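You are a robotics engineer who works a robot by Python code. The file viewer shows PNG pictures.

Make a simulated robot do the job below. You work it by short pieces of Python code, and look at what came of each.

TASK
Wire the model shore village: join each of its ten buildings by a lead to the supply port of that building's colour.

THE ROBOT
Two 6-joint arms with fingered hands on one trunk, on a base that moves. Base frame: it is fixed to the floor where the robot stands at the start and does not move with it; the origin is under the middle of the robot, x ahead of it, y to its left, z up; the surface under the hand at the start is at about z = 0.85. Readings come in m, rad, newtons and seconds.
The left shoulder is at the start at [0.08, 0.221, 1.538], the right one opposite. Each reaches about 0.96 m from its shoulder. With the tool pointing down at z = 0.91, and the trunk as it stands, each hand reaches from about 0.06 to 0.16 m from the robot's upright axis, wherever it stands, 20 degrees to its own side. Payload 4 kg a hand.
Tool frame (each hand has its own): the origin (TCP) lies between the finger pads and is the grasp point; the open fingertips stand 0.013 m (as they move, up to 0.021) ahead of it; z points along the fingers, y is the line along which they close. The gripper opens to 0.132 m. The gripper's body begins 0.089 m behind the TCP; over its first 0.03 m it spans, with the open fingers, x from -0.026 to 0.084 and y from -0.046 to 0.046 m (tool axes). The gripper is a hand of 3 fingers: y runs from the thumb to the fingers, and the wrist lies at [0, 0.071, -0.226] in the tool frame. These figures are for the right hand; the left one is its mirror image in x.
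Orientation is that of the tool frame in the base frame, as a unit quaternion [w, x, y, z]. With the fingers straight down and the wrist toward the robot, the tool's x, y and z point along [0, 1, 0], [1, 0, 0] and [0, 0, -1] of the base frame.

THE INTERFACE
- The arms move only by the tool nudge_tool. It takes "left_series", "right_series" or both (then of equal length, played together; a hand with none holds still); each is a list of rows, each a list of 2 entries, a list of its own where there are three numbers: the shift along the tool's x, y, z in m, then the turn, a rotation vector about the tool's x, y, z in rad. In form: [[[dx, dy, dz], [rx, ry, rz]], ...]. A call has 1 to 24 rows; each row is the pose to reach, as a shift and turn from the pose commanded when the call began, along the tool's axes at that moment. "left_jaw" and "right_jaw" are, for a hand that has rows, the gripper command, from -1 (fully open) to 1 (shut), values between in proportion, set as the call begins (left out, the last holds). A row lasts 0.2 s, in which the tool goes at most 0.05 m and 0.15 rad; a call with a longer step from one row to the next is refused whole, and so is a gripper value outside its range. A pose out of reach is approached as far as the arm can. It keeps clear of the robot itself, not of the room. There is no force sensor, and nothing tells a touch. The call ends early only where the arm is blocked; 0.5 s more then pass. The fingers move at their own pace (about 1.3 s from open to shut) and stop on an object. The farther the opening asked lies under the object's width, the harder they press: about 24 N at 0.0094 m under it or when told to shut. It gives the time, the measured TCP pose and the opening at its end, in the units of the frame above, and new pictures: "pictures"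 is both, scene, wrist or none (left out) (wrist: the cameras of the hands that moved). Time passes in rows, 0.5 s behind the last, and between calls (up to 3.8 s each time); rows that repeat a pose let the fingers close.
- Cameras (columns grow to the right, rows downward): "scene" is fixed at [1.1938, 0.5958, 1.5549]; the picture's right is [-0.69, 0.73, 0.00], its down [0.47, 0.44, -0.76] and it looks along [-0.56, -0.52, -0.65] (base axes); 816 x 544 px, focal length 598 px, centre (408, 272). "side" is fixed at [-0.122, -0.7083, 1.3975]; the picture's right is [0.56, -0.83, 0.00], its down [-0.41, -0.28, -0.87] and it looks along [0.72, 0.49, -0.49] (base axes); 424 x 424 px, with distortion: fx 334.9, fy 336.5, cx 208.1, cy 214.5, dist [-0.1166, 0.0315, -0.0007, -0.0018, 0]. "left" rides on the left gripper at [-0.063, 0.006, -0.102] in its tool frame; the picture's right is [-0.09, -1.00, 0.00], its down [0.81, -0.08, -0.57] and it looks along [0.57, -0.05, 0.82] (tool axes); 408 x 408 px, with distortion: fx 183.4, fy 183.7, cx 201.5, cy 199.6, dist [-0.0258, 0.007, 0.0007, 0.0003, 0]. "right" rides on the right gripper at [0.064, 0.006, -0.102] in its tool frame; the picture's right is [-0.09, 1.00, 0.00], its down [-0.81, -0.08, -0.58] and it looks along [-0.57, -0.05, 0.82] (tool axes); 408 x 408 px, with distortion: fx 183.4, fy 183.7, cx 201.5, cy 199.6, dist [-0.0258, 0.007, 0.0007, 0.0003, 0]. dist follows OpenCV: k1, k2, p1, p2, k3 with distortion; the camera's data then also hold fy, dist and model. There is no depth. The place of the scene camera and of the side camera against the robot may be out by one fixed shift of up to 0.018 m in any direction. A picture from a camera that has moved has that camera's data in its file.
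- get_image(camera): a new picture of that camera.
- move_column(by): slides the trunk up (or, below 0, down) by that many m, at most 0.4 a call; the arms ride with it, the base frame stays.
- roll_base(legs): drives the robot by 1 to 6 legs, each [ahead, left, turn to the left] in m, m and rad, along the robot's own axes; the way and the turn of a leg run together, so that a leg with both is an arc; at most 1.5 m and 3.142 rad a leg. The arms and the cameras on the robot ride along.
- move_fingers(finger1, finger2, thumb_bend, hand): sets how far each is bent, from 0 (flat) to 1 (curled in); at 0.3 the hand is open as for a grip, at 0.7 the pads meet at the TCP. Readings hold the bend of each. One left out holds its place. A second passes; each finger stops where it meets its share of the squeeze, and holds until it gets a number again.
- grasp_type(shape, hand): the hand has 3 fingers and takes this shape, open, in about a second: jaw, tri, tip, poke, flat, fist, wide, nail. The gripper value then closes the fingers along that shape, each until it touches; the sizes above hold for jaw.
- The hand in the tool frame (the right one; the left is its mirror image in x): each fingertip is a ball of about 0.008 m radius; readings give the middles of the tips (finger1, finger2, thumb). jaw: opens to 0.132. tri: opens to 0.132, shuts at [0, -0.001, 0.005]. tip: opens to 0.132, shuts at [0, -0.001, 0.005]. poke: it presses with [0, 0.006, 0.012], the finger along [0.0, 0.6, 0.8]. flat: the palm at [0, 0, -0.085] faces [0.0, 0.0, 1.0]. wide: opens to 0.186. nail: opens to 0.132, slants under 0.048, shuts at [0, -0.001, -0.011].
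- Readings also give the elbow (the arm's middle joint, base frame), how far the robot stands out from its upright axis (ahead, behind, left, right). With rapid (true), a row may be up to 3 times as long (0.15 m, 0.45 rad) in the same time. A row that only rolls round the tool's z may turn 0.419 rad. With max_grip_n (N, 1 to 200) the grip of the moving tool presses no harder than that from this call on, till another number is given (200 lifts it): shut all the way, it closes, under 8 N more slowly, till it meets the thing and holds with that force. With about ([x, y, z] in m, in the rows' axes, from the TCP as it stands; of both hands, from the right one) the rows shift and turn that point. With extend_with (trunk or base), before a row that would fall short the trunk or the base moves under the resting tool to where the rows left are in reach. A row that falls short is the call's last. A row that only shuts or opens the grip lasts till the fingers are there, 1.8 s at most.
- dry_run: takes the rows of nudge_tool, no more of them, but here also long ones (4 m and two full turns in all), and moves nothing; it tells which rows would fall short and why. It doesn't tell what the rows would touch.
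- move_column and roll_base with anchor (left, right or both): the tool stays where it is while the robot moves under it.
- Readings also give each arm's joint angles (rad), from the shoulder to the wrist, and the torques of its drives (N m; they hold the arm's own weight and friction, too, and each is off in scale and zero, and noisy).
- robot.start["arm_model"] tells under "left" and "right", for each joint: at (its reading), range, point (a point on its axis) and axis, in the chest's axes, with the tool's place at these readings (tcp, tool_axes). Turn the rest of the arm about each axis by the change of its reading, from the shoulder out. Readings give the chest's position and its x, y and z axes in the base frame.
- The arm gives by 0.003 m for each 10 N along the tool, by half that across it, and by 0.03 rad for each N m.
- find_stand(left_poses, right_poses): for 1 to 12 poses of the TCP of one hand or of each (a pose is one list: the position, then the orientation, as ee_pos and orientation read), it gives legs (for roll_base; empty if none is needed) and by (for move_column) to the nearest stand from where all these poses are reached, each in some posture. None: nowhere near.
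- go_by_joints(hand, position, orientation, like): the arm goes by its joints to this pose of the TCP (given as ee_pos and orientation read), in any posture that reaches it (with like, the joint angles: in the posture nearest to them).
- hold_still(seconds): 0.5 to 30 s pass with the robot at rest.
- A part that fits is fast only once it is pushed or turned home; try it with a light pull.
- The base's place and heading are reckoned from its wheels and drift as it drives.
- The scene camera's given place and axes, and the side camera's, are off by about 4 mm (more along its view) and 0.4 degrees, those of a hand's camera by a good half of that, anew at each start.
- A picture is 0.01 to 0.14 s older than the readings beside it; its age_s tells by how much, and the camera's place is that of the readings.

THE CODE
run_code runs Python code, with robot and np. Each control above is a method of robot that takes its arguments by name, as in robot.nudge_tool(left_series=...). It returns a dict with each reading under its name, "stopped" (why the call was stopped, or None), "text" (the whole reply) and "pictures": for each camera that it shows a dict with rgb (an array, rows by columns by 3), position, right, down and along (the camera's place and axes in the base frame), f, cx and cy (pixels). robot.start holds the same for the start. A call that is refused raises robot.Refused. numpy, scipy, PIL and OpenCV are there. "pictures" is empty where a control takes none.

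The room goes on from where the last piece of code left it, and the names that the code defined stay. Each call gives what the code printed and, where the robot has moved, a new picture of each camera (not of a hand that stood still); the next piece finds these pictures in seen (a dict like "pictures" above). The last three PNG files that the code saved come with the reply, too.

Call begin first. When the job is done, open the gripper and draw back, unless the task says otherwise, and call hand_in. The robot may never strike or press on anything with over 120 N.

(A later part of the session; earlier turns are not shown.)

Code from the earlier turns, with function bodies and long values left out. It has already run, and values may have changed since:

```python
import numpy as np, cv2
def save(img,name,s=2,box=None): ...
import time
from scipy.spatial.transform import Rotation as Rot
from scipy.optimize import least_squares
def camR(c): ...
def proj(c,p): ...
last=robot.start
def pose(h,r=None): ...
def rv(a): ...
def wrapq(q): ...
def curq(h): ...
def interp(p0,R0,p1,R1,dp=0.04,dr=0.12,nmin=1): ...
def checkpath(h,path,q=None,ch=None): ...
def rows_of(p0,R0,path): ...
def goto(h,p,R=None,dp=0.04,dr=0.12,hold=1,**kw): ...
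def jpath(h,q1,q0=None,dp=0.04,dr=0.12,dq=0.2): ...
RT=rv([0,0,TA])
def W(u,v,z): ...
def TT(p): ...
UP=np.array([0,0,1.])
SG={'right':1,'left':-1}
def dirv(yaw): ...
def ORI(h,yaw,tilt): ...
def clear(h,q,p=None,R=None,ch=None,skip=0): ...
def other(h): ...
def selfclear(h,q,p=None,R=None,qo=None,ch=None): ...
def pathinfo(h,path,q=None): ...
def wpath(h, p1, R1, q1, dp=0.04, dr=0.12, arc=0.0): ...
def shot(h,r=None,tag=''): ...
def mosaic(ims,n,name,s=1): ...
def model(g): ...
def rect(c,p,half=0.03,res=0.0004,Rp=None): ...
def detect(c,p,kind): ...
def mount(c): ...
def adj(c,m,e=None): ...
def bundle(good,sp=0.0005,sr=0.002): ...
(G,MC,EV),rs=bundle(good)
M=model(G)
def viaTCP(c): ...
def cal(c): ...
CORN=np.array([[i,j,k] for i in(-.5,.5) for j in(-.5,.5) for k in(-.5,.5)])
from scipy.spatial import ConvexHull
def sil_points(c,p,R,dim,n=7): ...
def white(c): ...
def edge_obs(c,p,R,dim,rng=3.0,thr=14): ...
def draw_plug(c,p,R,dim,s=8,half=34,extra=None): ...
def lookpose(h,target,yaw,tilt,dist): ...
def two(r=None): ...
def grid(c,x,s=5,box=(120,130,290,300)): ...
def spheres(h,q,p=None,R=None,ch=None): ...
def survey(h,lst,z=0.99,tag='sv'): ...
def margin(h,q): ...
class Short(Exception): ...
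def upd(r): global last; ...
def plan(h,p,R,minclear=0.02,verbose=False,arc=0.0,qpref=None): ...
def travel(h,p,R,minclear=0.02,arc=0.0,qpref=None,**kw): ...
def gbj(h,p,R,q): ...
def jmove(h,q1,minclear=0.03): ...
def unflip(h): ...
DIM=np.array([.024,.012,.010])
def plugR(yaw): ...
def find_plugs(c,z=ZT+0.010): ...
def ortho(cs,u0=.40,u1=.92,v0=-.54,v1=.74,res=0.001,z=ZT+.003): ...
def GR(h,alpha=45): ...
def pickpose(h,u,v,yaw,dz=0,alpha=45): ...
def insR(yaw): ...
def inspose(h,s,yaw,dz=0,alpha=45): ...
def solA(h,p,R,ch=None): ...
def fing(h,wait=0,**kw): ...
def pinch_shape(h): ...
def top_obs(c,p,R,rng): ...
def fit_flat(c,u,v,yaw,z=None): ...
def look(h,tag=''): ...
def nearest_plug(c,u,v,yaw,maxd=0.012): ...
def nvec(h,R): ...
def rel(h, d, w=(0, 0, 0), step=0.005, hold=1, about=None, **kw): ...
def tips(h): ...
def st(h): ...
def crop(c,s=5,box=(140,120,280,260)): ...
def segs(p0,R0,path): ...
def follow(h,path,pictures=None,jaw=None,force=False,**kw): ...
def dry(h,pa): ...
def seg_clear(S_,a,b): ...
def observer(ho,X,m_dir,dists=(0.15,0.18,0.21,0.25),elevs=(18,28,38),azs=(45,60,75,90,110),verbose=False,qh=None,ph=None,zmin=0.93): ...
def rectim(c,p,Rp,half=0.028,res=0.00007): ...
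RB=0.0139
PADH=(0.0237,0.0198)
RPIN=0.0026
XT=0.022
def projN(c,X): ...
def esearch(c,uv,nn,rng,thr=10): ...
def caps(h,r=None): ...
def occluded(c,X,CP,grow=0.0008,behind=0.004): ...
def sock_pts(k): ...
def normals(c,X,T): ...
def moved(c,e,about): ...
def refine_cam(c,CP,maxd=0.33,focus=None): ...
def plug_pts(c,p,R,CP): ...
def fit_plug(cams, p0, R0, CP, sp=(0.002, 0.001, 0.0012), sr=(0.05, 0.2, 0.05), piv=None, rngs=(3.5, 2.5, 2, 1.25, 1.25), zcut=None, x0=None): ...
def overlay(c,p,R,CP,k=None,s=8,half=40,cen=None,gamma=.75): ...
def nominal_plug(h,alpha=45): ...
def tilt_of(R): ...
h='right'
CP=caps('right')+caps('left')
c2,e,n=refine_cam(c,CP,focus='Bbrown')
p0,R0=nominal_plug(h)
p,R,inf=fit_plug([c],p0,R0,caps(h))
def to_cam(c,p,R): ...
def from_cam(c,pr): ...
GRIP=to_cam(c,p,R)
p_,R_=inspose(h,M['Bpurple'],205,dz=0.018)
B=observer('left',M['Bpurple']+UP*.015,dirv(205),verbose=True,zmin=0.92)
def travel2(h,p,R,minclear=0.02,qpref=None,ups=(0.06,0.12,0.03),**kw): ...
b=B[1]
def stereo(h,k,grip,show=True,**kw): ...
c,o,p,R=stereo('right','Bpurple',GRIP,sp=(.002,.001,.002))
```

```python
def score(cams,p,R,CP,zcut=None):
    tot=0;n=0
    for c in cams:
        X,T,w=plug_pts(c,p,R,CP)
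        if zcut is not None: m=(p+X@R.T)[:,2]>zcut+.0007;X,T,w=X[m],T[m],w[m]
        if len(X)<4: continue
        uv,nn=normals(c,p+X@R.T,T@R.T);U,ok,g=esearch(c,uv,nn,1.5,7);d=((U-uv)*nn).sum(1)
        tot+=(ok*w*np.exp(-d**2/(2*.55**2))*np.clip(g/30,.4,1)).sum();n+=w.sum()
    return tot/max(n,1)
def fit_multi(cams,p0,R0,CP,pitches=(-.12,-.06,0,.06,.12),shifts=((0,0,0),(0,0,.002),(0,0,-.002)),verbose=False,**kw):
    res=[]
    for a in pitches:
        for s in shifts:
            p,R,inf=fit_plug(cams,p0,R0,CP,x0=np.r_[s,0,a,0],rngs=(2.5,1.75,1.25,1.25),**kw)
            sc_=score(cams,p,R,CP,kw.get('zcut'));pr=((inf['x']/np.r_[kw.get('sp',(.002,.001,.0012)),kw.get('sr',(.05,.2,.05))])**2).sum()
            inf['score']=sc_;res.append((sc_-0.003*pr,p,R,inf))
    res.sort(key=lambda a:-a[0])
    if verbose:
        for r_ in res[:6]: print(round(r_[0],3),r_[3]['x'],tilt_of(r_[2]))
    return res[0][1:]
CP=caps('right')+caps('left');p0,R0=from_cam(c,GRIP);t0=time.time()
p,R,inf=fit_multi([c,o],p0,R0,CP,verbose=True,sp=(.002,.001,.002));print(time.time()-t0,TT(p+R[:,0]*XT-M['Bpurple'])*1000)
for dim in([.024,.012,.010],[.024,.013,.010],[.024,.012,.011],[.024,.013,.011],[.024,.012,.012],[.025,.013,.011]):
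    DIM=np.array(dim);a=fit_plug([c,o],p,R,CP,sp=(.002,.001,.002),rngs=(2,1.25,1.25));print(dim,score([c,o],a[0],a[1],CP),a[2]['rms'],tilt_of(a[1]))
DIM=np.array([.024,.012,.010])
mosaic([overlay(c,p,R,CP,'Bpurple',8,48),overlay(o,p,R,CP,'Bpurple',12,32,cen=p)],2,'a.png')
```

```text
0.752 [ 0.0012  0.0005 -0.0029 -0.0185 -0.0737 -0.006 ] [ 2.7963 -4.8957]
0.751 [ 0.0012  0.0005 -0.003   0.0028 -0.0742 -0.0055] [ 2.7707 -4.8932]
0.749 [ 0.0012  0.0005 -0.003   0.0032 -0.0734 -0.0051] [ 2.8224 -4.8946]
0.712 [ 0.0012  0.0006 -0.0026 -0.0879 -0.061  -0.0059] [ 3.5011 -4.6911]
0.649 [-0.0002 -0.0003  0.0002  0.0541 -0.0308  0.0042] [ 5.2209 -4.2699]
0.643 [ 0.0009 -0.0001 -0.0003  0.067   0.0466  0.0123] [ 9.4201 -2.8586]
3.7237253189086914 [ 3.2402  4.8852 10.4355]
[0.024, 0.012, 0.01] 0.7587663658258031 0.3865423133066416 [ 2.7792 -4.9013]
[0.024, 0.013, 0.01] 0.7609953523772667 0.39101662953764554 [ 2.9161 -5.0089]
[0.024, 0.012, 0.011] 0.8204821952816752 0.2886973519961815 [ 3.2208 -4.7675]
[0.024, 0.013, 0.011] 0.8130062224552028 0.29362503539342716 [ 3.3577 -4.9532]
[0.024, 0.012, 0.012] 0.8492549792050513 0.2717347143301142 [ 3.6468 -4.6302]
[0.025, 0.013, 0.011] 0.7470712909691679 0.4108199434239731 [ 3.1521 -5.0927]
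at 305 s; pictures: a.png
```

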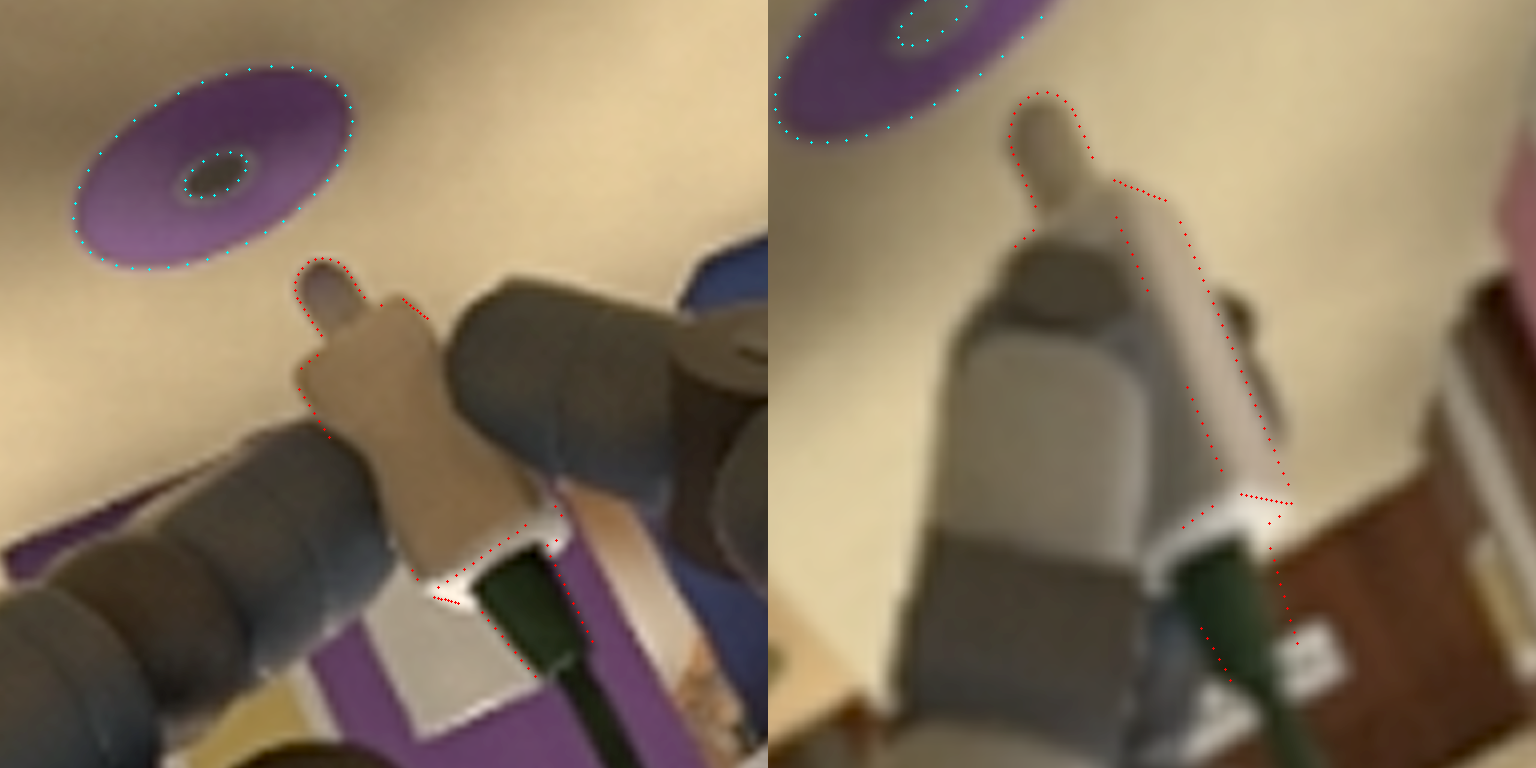

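```python
DIM=np.array([.024,.012,.012]);ZT=0.850;ZP=0.8557
p,R,inf=fit_plug([c,o],p,R,CP,sp=(.002,.001,.002),rngs=(2,1.25,1.25));GRIP=to_cam(c,p,R);print(tilt_of(R),TT(p+R[:,0]*XT-M['Bpurple'])*1000)
p0,R0=nominal_plug(h);a=fit_multi([c],p0,R0,CP,shifts=((0,0,0),(-.001,-.0015,0)),sp=(.002,.002,.001));print('single',tilt_of(a[1]),TT(a[0]+a[1][:,0]*XT-M['Bpurple'])*1000,a[2]['x'])
print('stereo vs nominal',R0.T@(p-p0)*1000,Rot.from_matrix(R0.T@R).as_rotvec())
def align(h,p,R,k,height,step=0.004,rot=True,gain=1.0):
    tip=p+R[:,0]*XT;w=np.cross(R[:,0],-UP) if rot else np.zeros(3)
    d=M[k]+UP*height-tip;d[:2]*=gain
    tp,tR=pose(h);off=tp-tip
    return rel(h,d,w,step=step,about=tip,hold=2)
align(h,p,R,'Bpurple',0.004)
c,o,p,R=stereo(h,'Bpurple',GRIP,sp=(.0005,.0005,.0005),sr=(.02,.05,.02),rngs=(2,1.5,1.25));st(h)
```

```text
[ 3.6468 -4.6302] [ 3.01    4.887  10.7661]
single [ 4.3792 -4.4119] [ 2.6515  4.8159 11.0774] [ 0.0008 -0.0011  0.0005 -0.0558  0.0473 -0.013 ]
stereo vs nominal [ 1.0296 -1.2206 -0.1594] [-0.0467  0.034  -0.0147]
cams [-0.9166 -0.3261 -0.1644] 146 [-0.4155  1.1138  0.2855] 39 fit [-0.0001 -0.0001  0.0002 -0.0066  0.0054 -0.001 ] [94, 109] 0.29 tilt [0.4986 0.265 ] tip [ 0.9642 -0.5996  4.2312]
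[ 0.8602 -0.1716  0.9139] f1 [ 0.8529 -0.1525  0.9107] [0.0116 0.0162 0.0056] [ 1.47 17.3   6.2  -0.24  0.7   0.08]
at 310 s; pictures: scene, right, side, a.png
```

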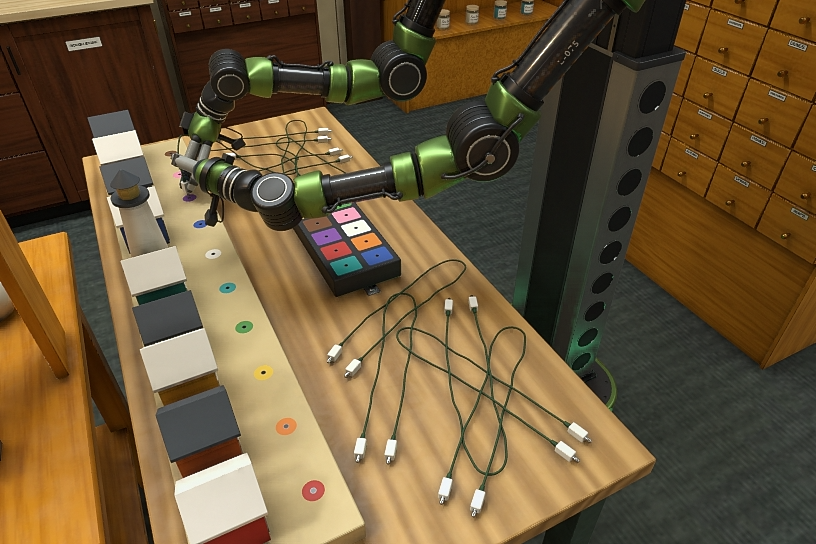

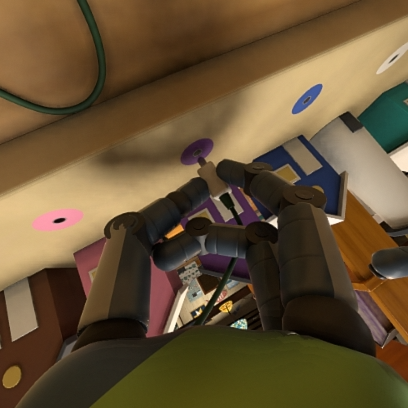

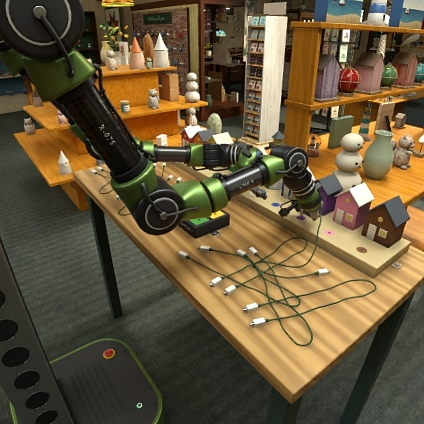

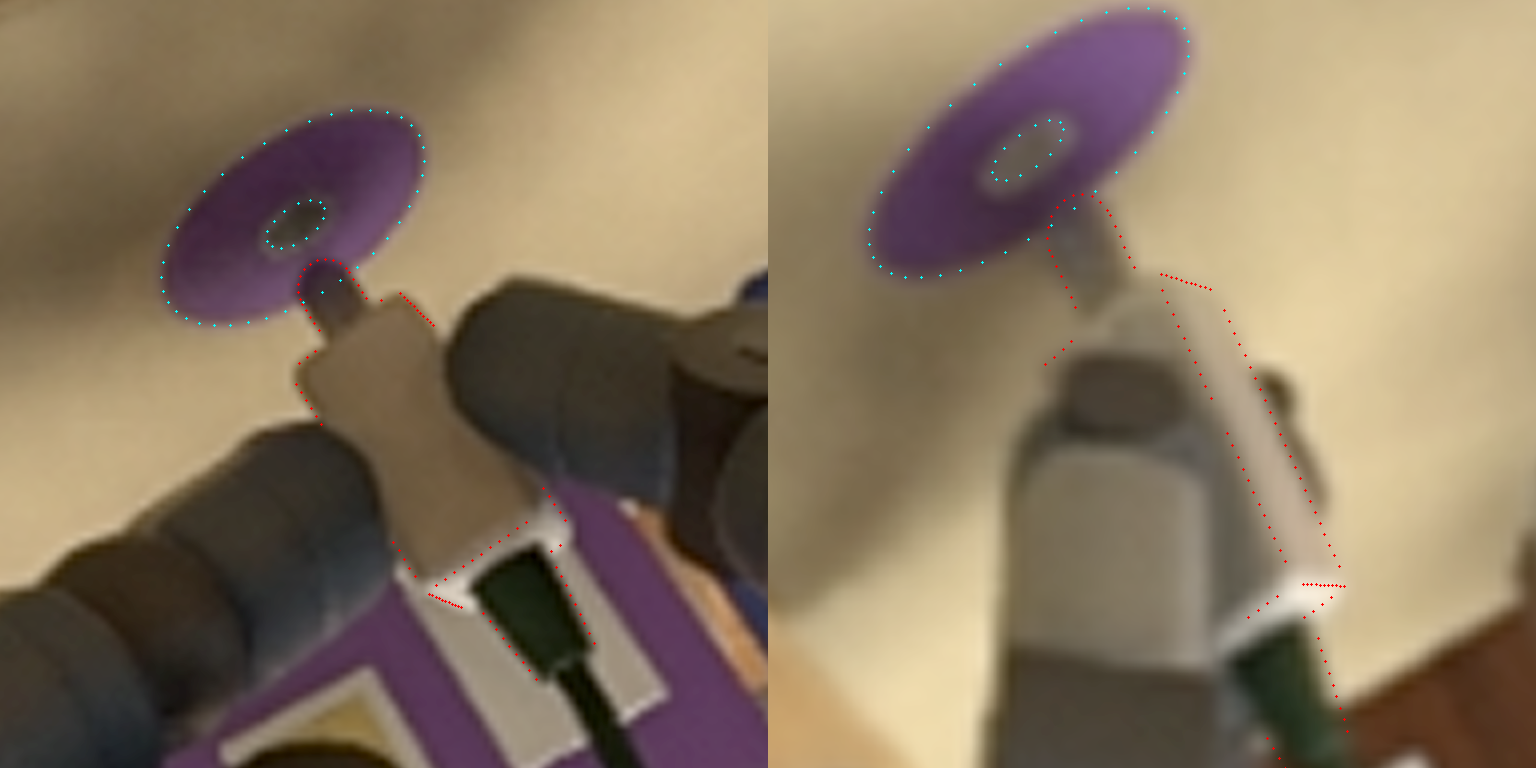

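```python
k='Bpurple';KW=dict(sp=(.001,.0006,.0006),sr=(.02,.06,.02),rngs=(2,1.5,1.25),zcut=M[k][2])
align(h,p,R,k,0.0015,rot=False)
c,o,p,R=stereo(h,k,GRIP,show=False,**KW);st(h)
align(h,p,R,k,-0.001,rot=False,gain=0.7)
c,o,p,R=stereo(h,k,GRIP,show=False,**KW);st(h)
ims=[]
for i in range(3):
    rel(h,-UP*.002);c,o,p,R=stereo(h,k,GRIP,show=False,**KW);st(h)
    CP=caps('right')+caps('left');ims+=[overlay(c,p,R,CP,k,6,48),overlay(o,p,R,CP,k,9,32)]
    if np.hypot(*tilt_of(R))>6: break
mosaic(ims[0::2]+ims[1::2],len(ims)//2,'a.png')
```

```text
cams [ 0.5933 -0.1697 -0.454 ] 145 [-0.3998  0.8442  0.2357] 38 fit [-0.     -0.0001  0.0001 -0.0081  0.0075 -0.0014] [88, 122] 0.35 tilt [0.5954 0.3093] tip [ 0.4362 -0.1922  1.0234]
[ 0.8575 -0.1714  0.9101] f1 [ 0.8502 -0.1523  0.9069] [0.0116 0.0162 0.0056] [ 1.64 16.1   6.17 -0.38  0.77  0.17]
cams [-0.2209 -0.591  -0.7469] 146 [-0.373   0.9178  0.2626] 39 fit [-0.0002 -0.0002  0.0001 -0.0201  0.021   0.002 ] [84, 106] 0.35 tilt [1.3993 0.4599] tip [-0.0937  0.169  -0.571 ]
[ 0.8578 -0.1705  0.9094] f1 [ 0.8504 -0.1502  0.9069] [0.0116 0.0175 0.0055] [ 1.58 15.79  5.3  -0.39  0.68  0.06]
cams [-0.1542 -0.6293 -0.5647] 141 [-0.4122  0.7037  0.2075] 40 fit [-0.0006 -0.0004  0.0002 -0.0112  0.0004  0.0135] [82, 98] 0.35 tilt [ 0.6388 -0.6159] tip [-0.2713  0.0797 -1.7296]
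[ 0.8577 -0.1713  0.907 ] f1 [ 0.8502 -0.151   0.9045] [0.0116 0.0175 0.0055] [ 1.8  15.42  4.51 -0.27  0.67  0.  ]
cams [-0.5419 -0.9389 -0.4957] 139 [-0.2897  1.1735  0.3266] 39 fit [-0.0008 -0.0006  0.     -0.0104  0.0132  0.0086] [82, 91] 0.38 tilt [ 1.1579 -0.0378] tip [-0.2032  0.21   -2.3583]
[ 0.8582 -0.1697  0.9066] f1 [ 0.8507 -0.1495  0.9041] [0.0116 0.0175 0.0055] [ 1.71 14.83  4.98 -0.37  0.62 -0.03]
cams [-0.9588 -1.0711 -0.3814] 137 [-0.3804  0.7515  0.1578] 34 fit [-0.0006 -0.0011  0.0002  0.0055  0.0129  0.0306] [74, 94] 0.4 tilt [ 1.7005 -1.1614] tip [-0.1034  0.376  -4.2216]
[ 0.8586 -0.1696  0.9041] f1 [ 0.8511 -0.1493  0.9016] [0.0116 0.0175 0.0055] [ 0.9  14.48  3.79 -0.51  0.42 -0.05]
at 314 s; pictures: scene, right, side, a.png
```

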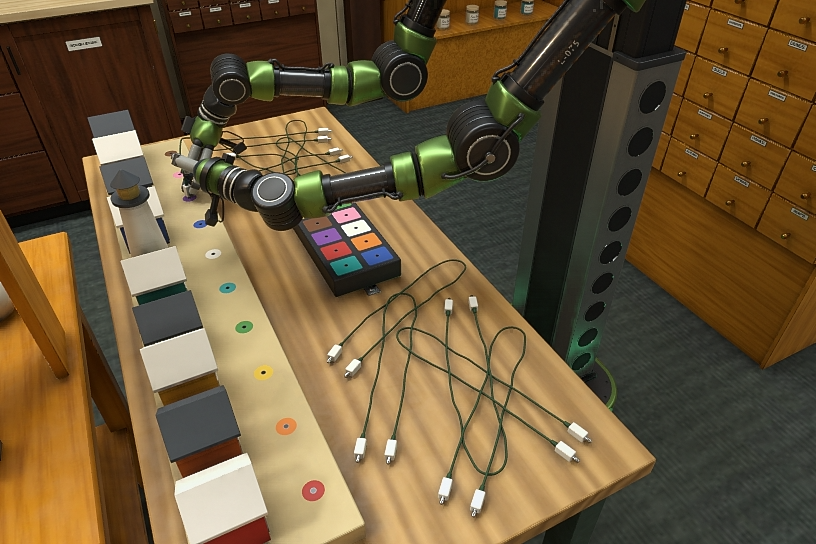

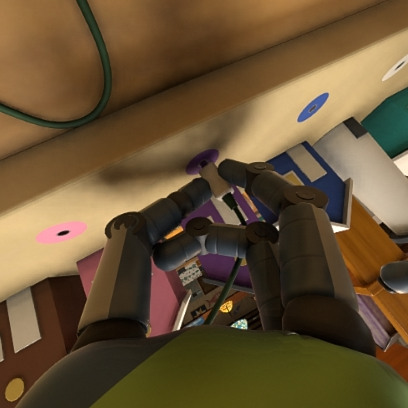

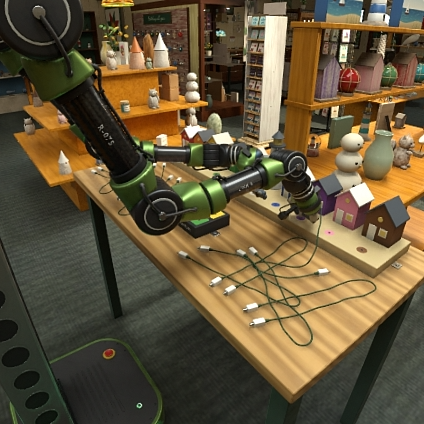

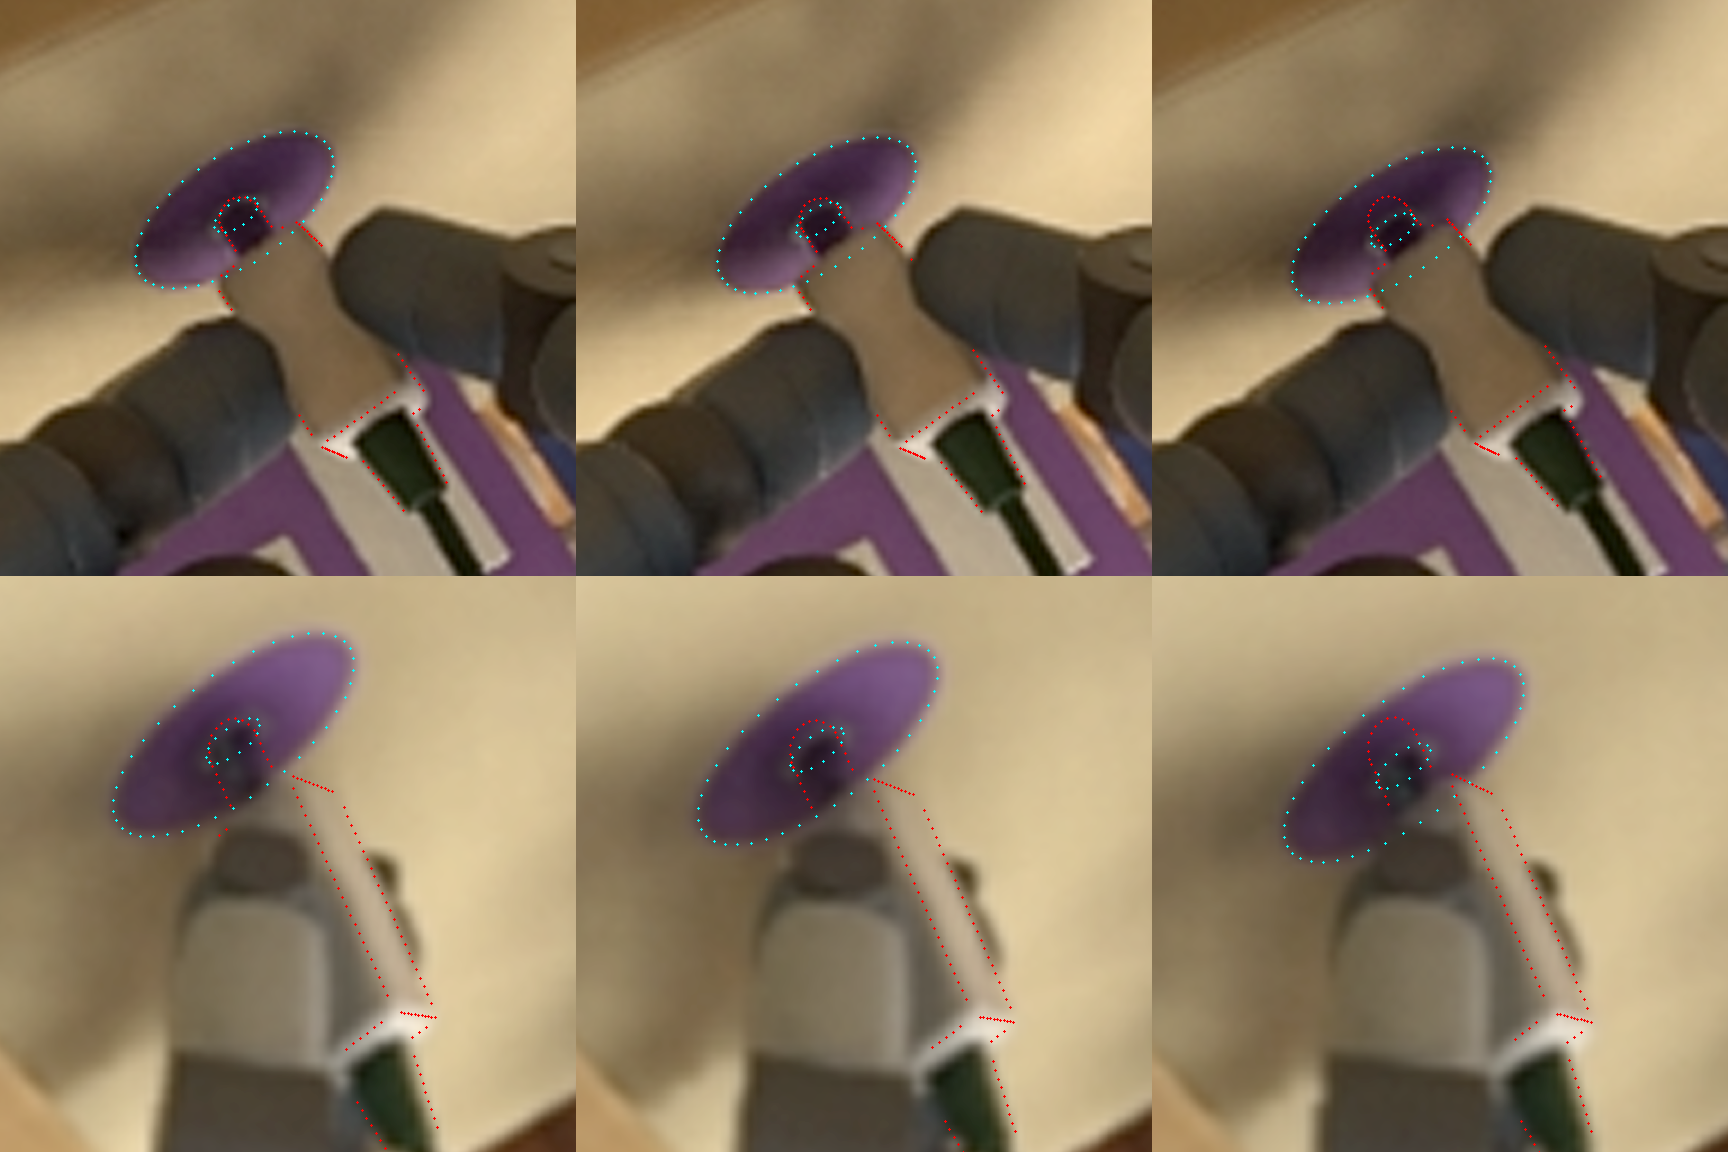

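```python
ims=[]
for i in range(6):
    g=to_cam(c,p,R);rel(h,-UP*.002);c,o,p,R=stereo(h,k,g,show=False,**KW);st(h)
    CP=caps('right')+caps('left');ims+=[overlay(c,p,R,CP,k,6,48),overlay(o,p,R,CP,k,9,32)]
    if np.hypot(*tilt_of(R))>7 or (p+R[:,0]*XT-M[k])[2]<-0.0097: break
ims=ims[-6:];mosaic(ims[0::2]+ims[1::2],len(ims)//2,'a.png')
```

```text
cams [-0.2028 -0.0839  0.604 ] 130 [-0.3053  0.4755  0.0321] 32 fit [-0.0011 -0.0004 -0.0003  0.0049 -0.0045  0.0108] [74, 100] 0.34 tilt [ 1.789  -1.8253] tip [ 0.0968  0.414  -4.11  ]
[ 0.8585 -0.1713  0.902 ] f1 [ 0.85   -0.1504  0.9007] [0.0119 0.0187 0.0043] [ 1.37 13.04  3.19 -0.56  0.32 -0.15]
cams [-0.8081  0.0824 -0.3245] 136 [-0.4411  0.5471  0.0711] 33 fit [-0.0007 -0.0005 -0.0002  0.0225  0.0087  0.029 ] [75, 93] 0.37 tilt [ 2.992 -3.111] tip [ 0.2427  0.5619 -4.7538]
[ 0.8587 -0.1713  0.9037] f1 [ 0.8502 -0.1506  0.9019] [0.0121 0.0184 0.0046] [ 1.45 12.23  3.26 -0.54  0.   -0.34]
cams [-0.8188  0.0275 -0.3111] 136 [-0.2875  0.7125  0.2144] 32 fit [-0.0004 -0.0005  0.      0.0055 -0.0013 -0.0113] [75, 93] 0.4 tilt [ 2.6974 -2.5112] tip [ 0.1459  1.1579 -4.7839]
[ 0.8589 -0.1714  0.9033] f1 [ 0.8504 -0.1506  0.9015] [0.0121 0.0184 0.0046] [ 1.68 12.83  2.25 -0.6   0.11 -0.36]
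cams [-1.1956 -0.2565 -0.215 ] 133 [-0.79    0.3985  0.744 ] 30 fit [-0.0007 -0.0002  0.      0.0309  0.0005  0.0292] [81, 89] 0.38 tilt [ 3.361  -3.9941] tip [ 0.4539  0.1081 -5.2885]
[ 0.8597 -0.1711  0.901 ] f1 [ 0.8515 -0.1489  0.8989] [0.0124 0.0195 0.0055] [ 0.45 10.29  1.34 -0.87 -0.32 -0.4 ]
cams [-1.1679 -0.1297 -0.1826] 129 [-0.7715  0.189   0.7308] 30 fit [-0.0001 -0.0001 -0.0001 -0.0012 -0.0015  0.0014] [78, 92] 0.39 tilt [ 3.3473 -4.1055] tip [ 0.5462  0.2161 -5.4817]
[ 0.8597 -0.1711  0.9007] f1 [ 0.8515 -0.1489  0.8987] [0.0124 0.0195 0.0055] [ 0.62  9.12 -0.63 -0.64 -0.52 -0.55]
cams [-0.0864  0.6375 -0.3092] 113 [-0.7942  0.2097  0.4884] 28 fit [-0.0003  0.0002  0.      0.0183 -0.004   0.0076] [72, 91] 0.39 tilt [ 3.2548 -4.6071] tip [ 0.7292 -0.5012 -8.9817]
[ 0.8589 -0.1725  0.8967] f1 [ 0.8507 -0.1503  0.8946] [0.0124 0.0195 0.0055] [ 0.13 10.24  1.32 -0.46 -0.39 -0.48]
at 318 s; pictures: scene, right, side, a.png
```

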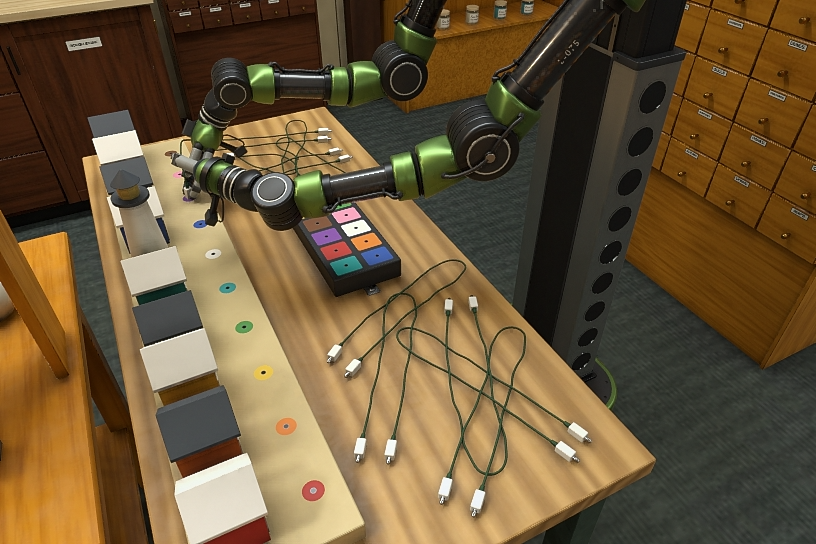

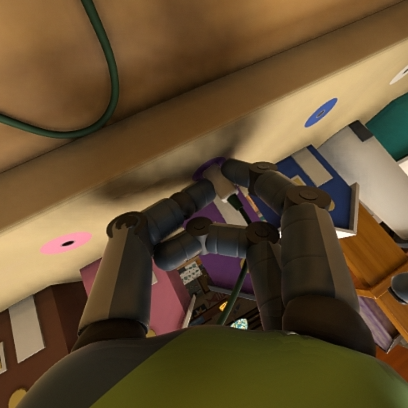

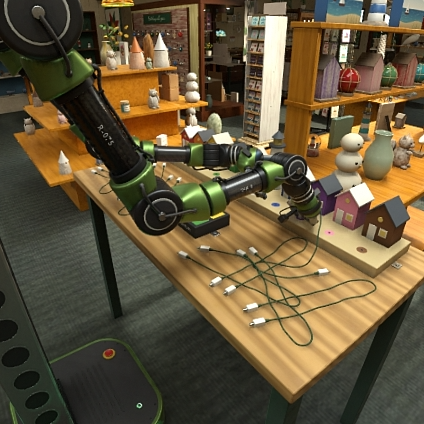

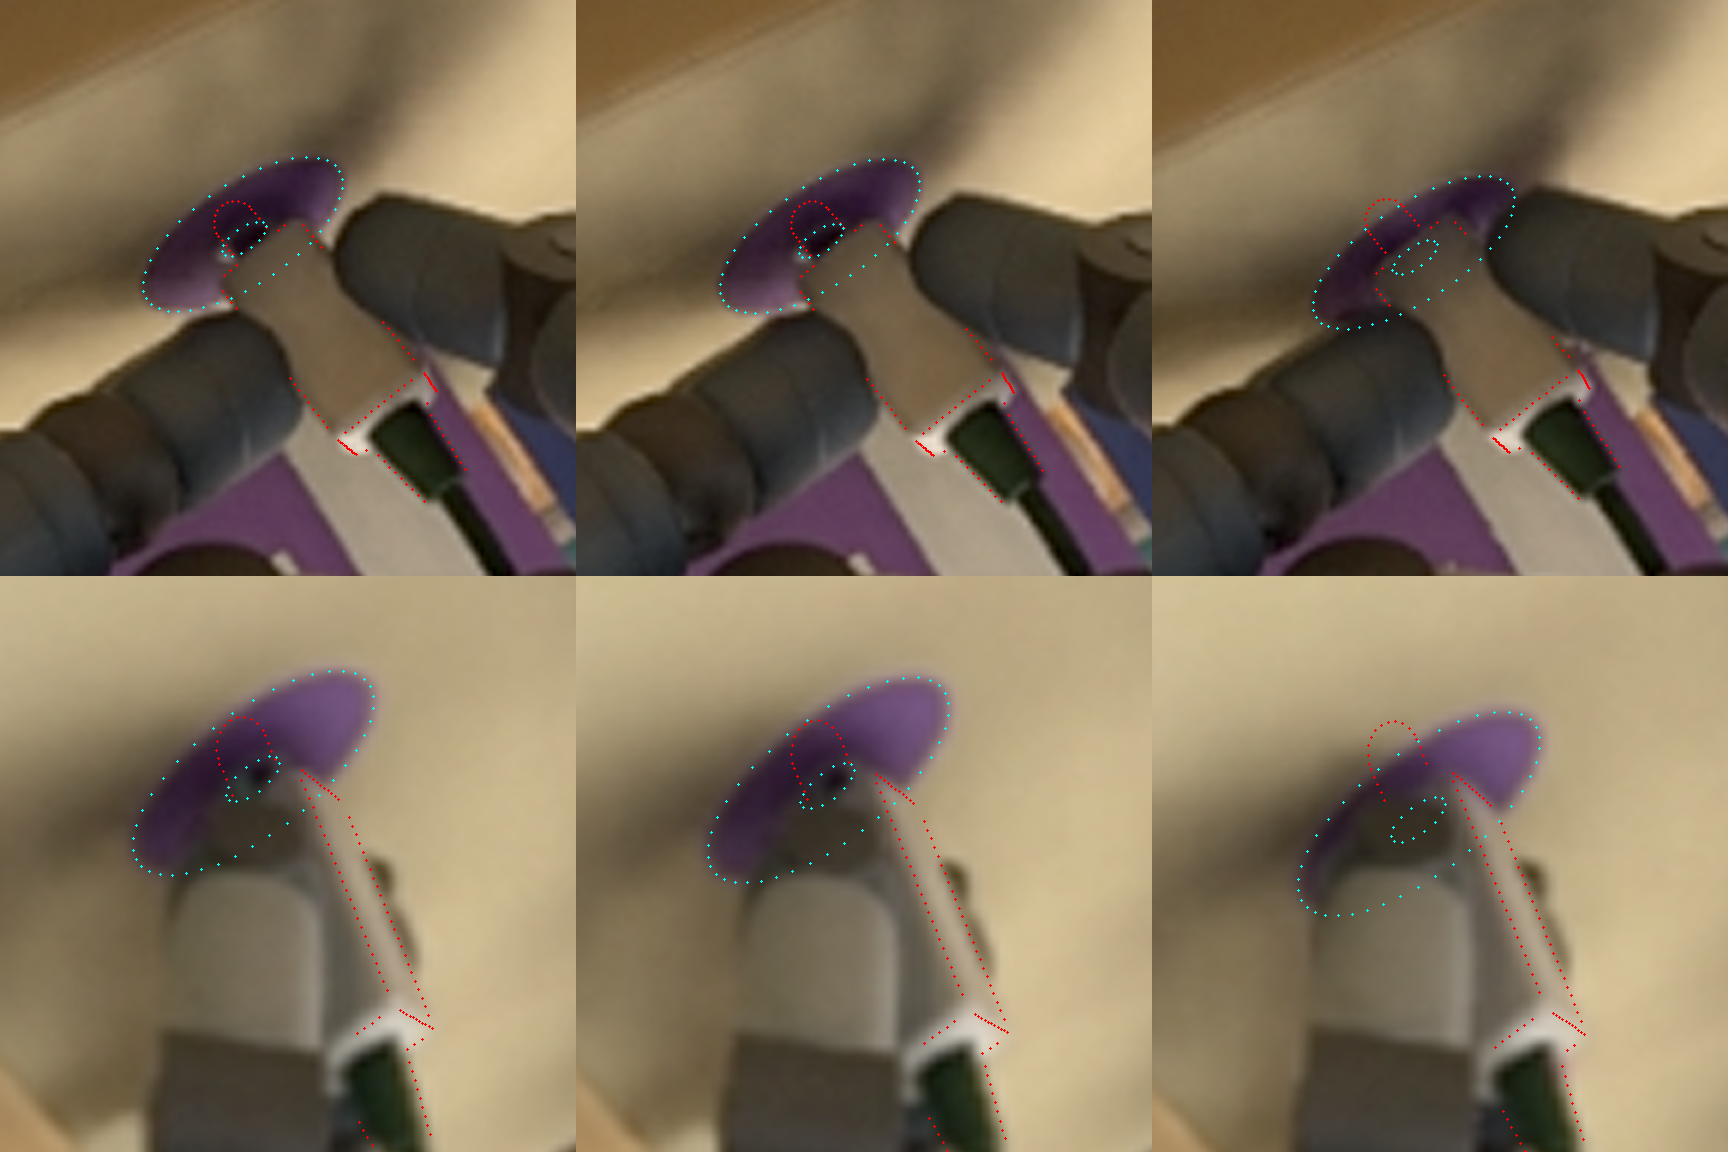

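```python
def upright(h,p,R,gain=1.,down=0.):
    lean=R[:,0].copy();lean[2]=0;return rel(h,lean*0.018*gain-UP*down)
g=to_cam(c,p,R);upright(h,p,R);c,o,p,R=stereo(h,k,g,show=False,**KW);st(h)
g=to_cam(c,p,R);upright(h,p,R,down=.001);c,o,p,R=stereo(h,k,g,show=False,**KW);st(h)
CP=caps('right')+caps('left');ims=[overlay(c,p,R,CP,k,6,48),overlay(o,p,R,CP,k,9,32)]
g=to_cam(c,p,R);rel(h,UP*.005,step=.002);c,o,p,R=stereo(h,k,g,show=False,**KW);st(h)
pw,Rw=p,R
fing(h,finger1=0.60,thumb_bend=0.62);st(h)
CP=caps('right')+caps('left');c,e1,n1=refine_cam(look(h),CP,focus=k);o,e2,n2=refine_cam(look('left'),CP,focus=k)
p,R,inf=fit_plug([c,o],pw,Rw,CP,sp=(.002,.002,.002),sr=(.1,.1,.1),zcut=M[k][2]);print(tilt_of(R),TT(p+R[:,0]*XT-M[k])*1000,inf['rms'])
ims+=[overlay(c,p,R,CP,k,6,48),overlay(o,p,R,CP,k,9,32)];mosaic(ims,2,'a.png')
```

```text
cams [-0.1343  0.5446 -0.3442] 115 [-0.8785 -0.0158  0.5885] 28 fit [-0.0001  0.0002  0.      0.0005 -0.0098  0.0091] [68, 91] 0.38 tilt [ 2.8561 -5.243 ] tip [ 0.7583 -1.2108 -9.0689]
[ 0.859  -0.1728  0.8965] f1 [ 0.8508 -0.1506  0.8944] [0.0124 0.0195 0.0055] [ 1.74 10.95  0.84 -0.81 -0.15 -0.49]
cams [-0.5503 -0.8035 -0.8357] 115 [-0.6733 -0.1313  0.6721] 26 fit [-0.0003 -0.0005  0.0002  0.0078 -0.0116 -0.0188] [71, 90] 0.37 tilt [ 1.7533 -4.3365] tip [ 0.6898 -1.1303 -9.3036]
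[ 0.8589 -0.1717  0.8962] f1 [ 0.8506 -0.1495  0.8942] [0.0124 0.0195 0.0055] [ 2.95 12.11  1.68 -1.31  0.1  -0.26]
cams [-0.2055 -0.3734 -0.7738] 118 [-0.6587  0.0701  0.3688] 32 fit [ 0.0005 -0.0005 -0.0002  0.0012  0.0025 -0.0399] [76, 93] 0.35 tilt [ 0.9489 -2.1964] tip [ 0.4438  0.1891 -9.3492]
[ 0.8594 -0.1731  0.8973] f1 [ 0.8511 -0.1509  0.8953] [0.0124 0.0195 0.0055] [ 1.82 15.33  4.77 -1.11  0.73  0.14]
[ 0.8607 -0.1705  0.9035] f1 [ 0.8524 -0.1451  0.9026] [0.0124 0.023  0.0058] [ 5.05  7.44 -1.3  -2.78 -1.12 -0.44]
[-0.8615  0.596 ] [ 0.2873  0.28   -9.4416] 0.4587957295540601
at 321 s; pictures: scene, right, side, a.png
```

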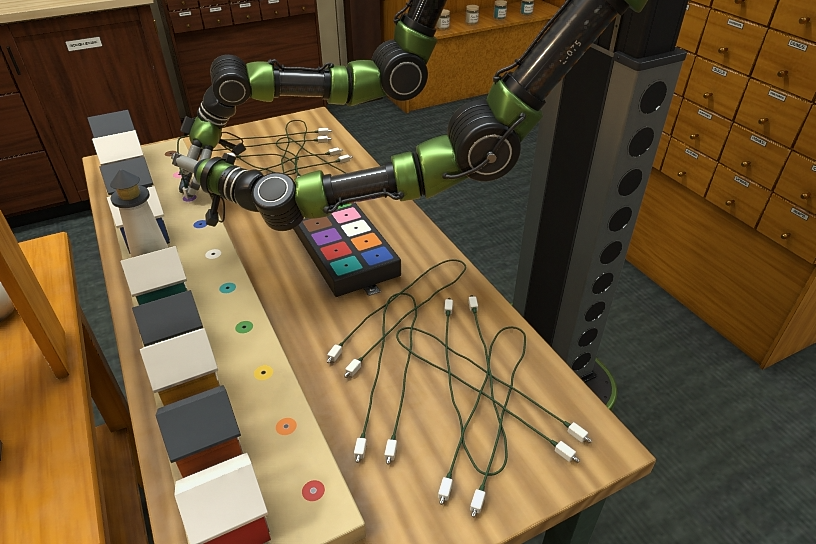

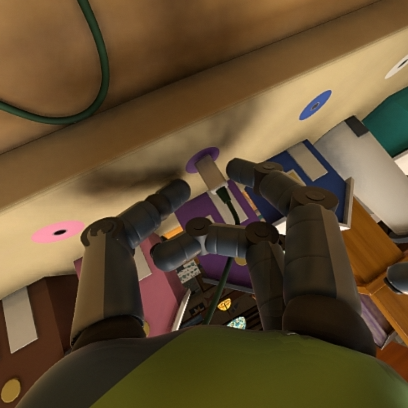

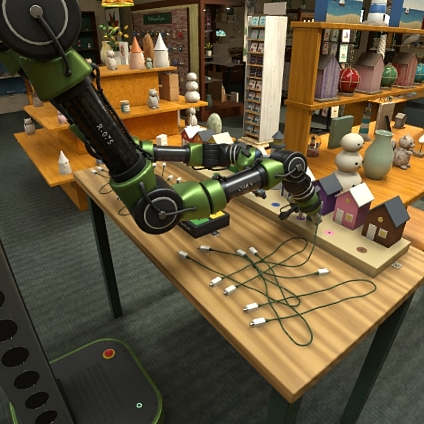

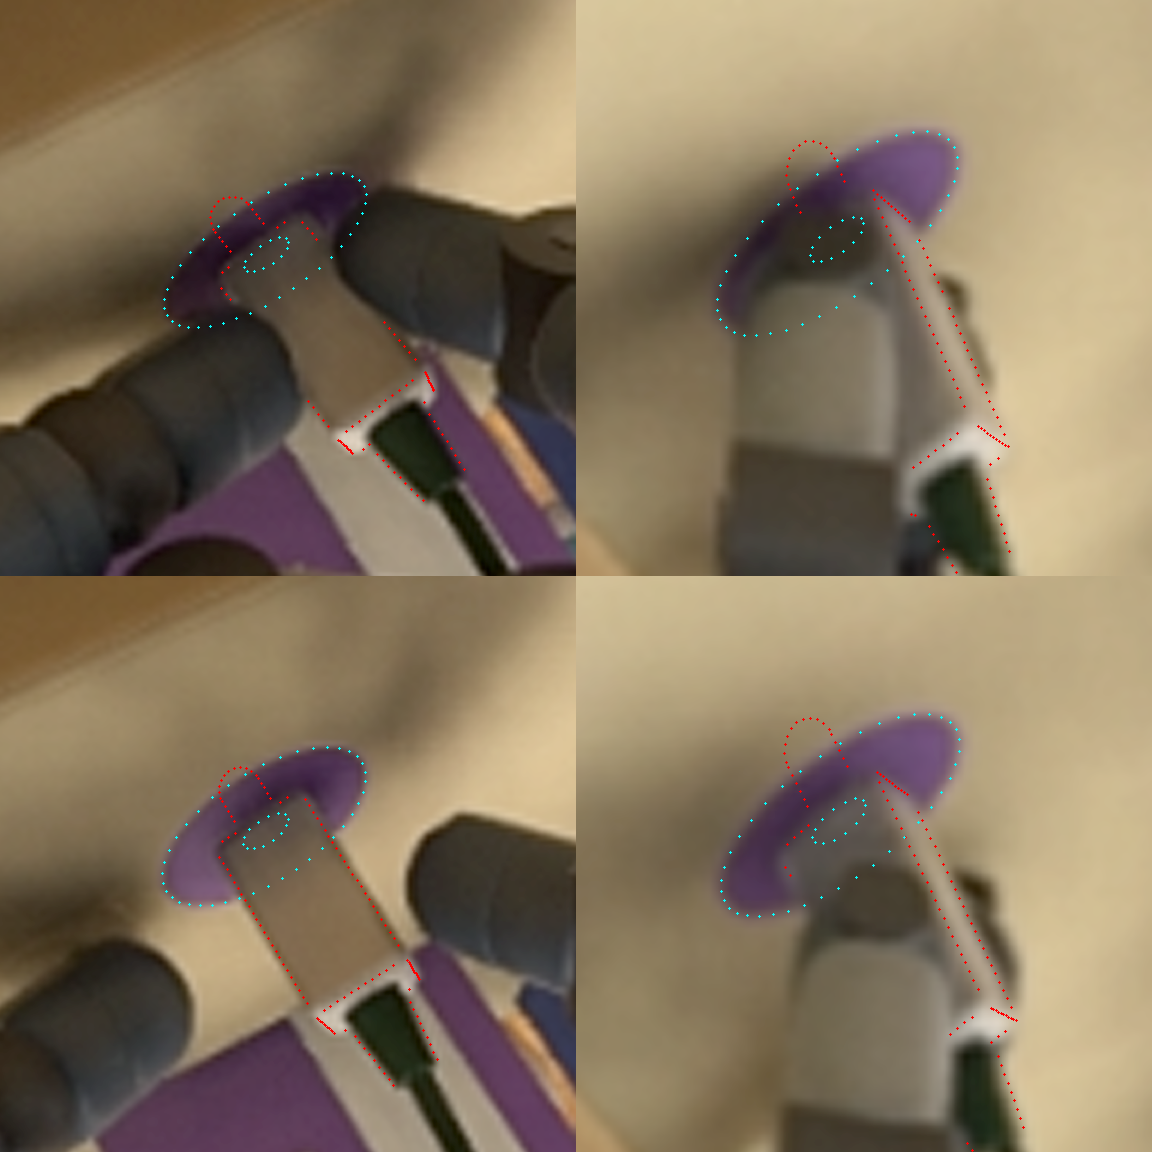

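```python
rel(h,UP*.012,step=.004);st(h)
rel(h,dirv(205)*.04+UP*.01,step=.01);st(h)
ims=[look(h)['rgb'],look('left')['rgb']]
rel('left',W(-.04,.06,.06),step=.03)
rel(h,dirv(205)*.05+UP*.03,step=.015)
ims+=[look(h)['rgb'],look('left')['rgb']];mosaic(ims,2,'a.png',1.6)
save(robot.get_image(camera='side')['pictures']['side']['rgb'],'b.png',4,(160,130,424,360))
```

```text
[ 0.8602 -0.1735  0.9047] f1 [ 0.8513 -0.1466  0.9044] [0.0128 0.0247 0.0057] [ 1.56 16.45  6.08 -0.26  0.76  0.15]
[ 0.8256 -0.1898  0.9166] f1 [ 0.8168 -0.1628  0.9164] [0.0128 0.0247 0.0057] [ 1.25 14.7   6.51 -0.36  0.7   0.05]
at 327 s; pictures: scene, right, left, side, a.png, b.png
```

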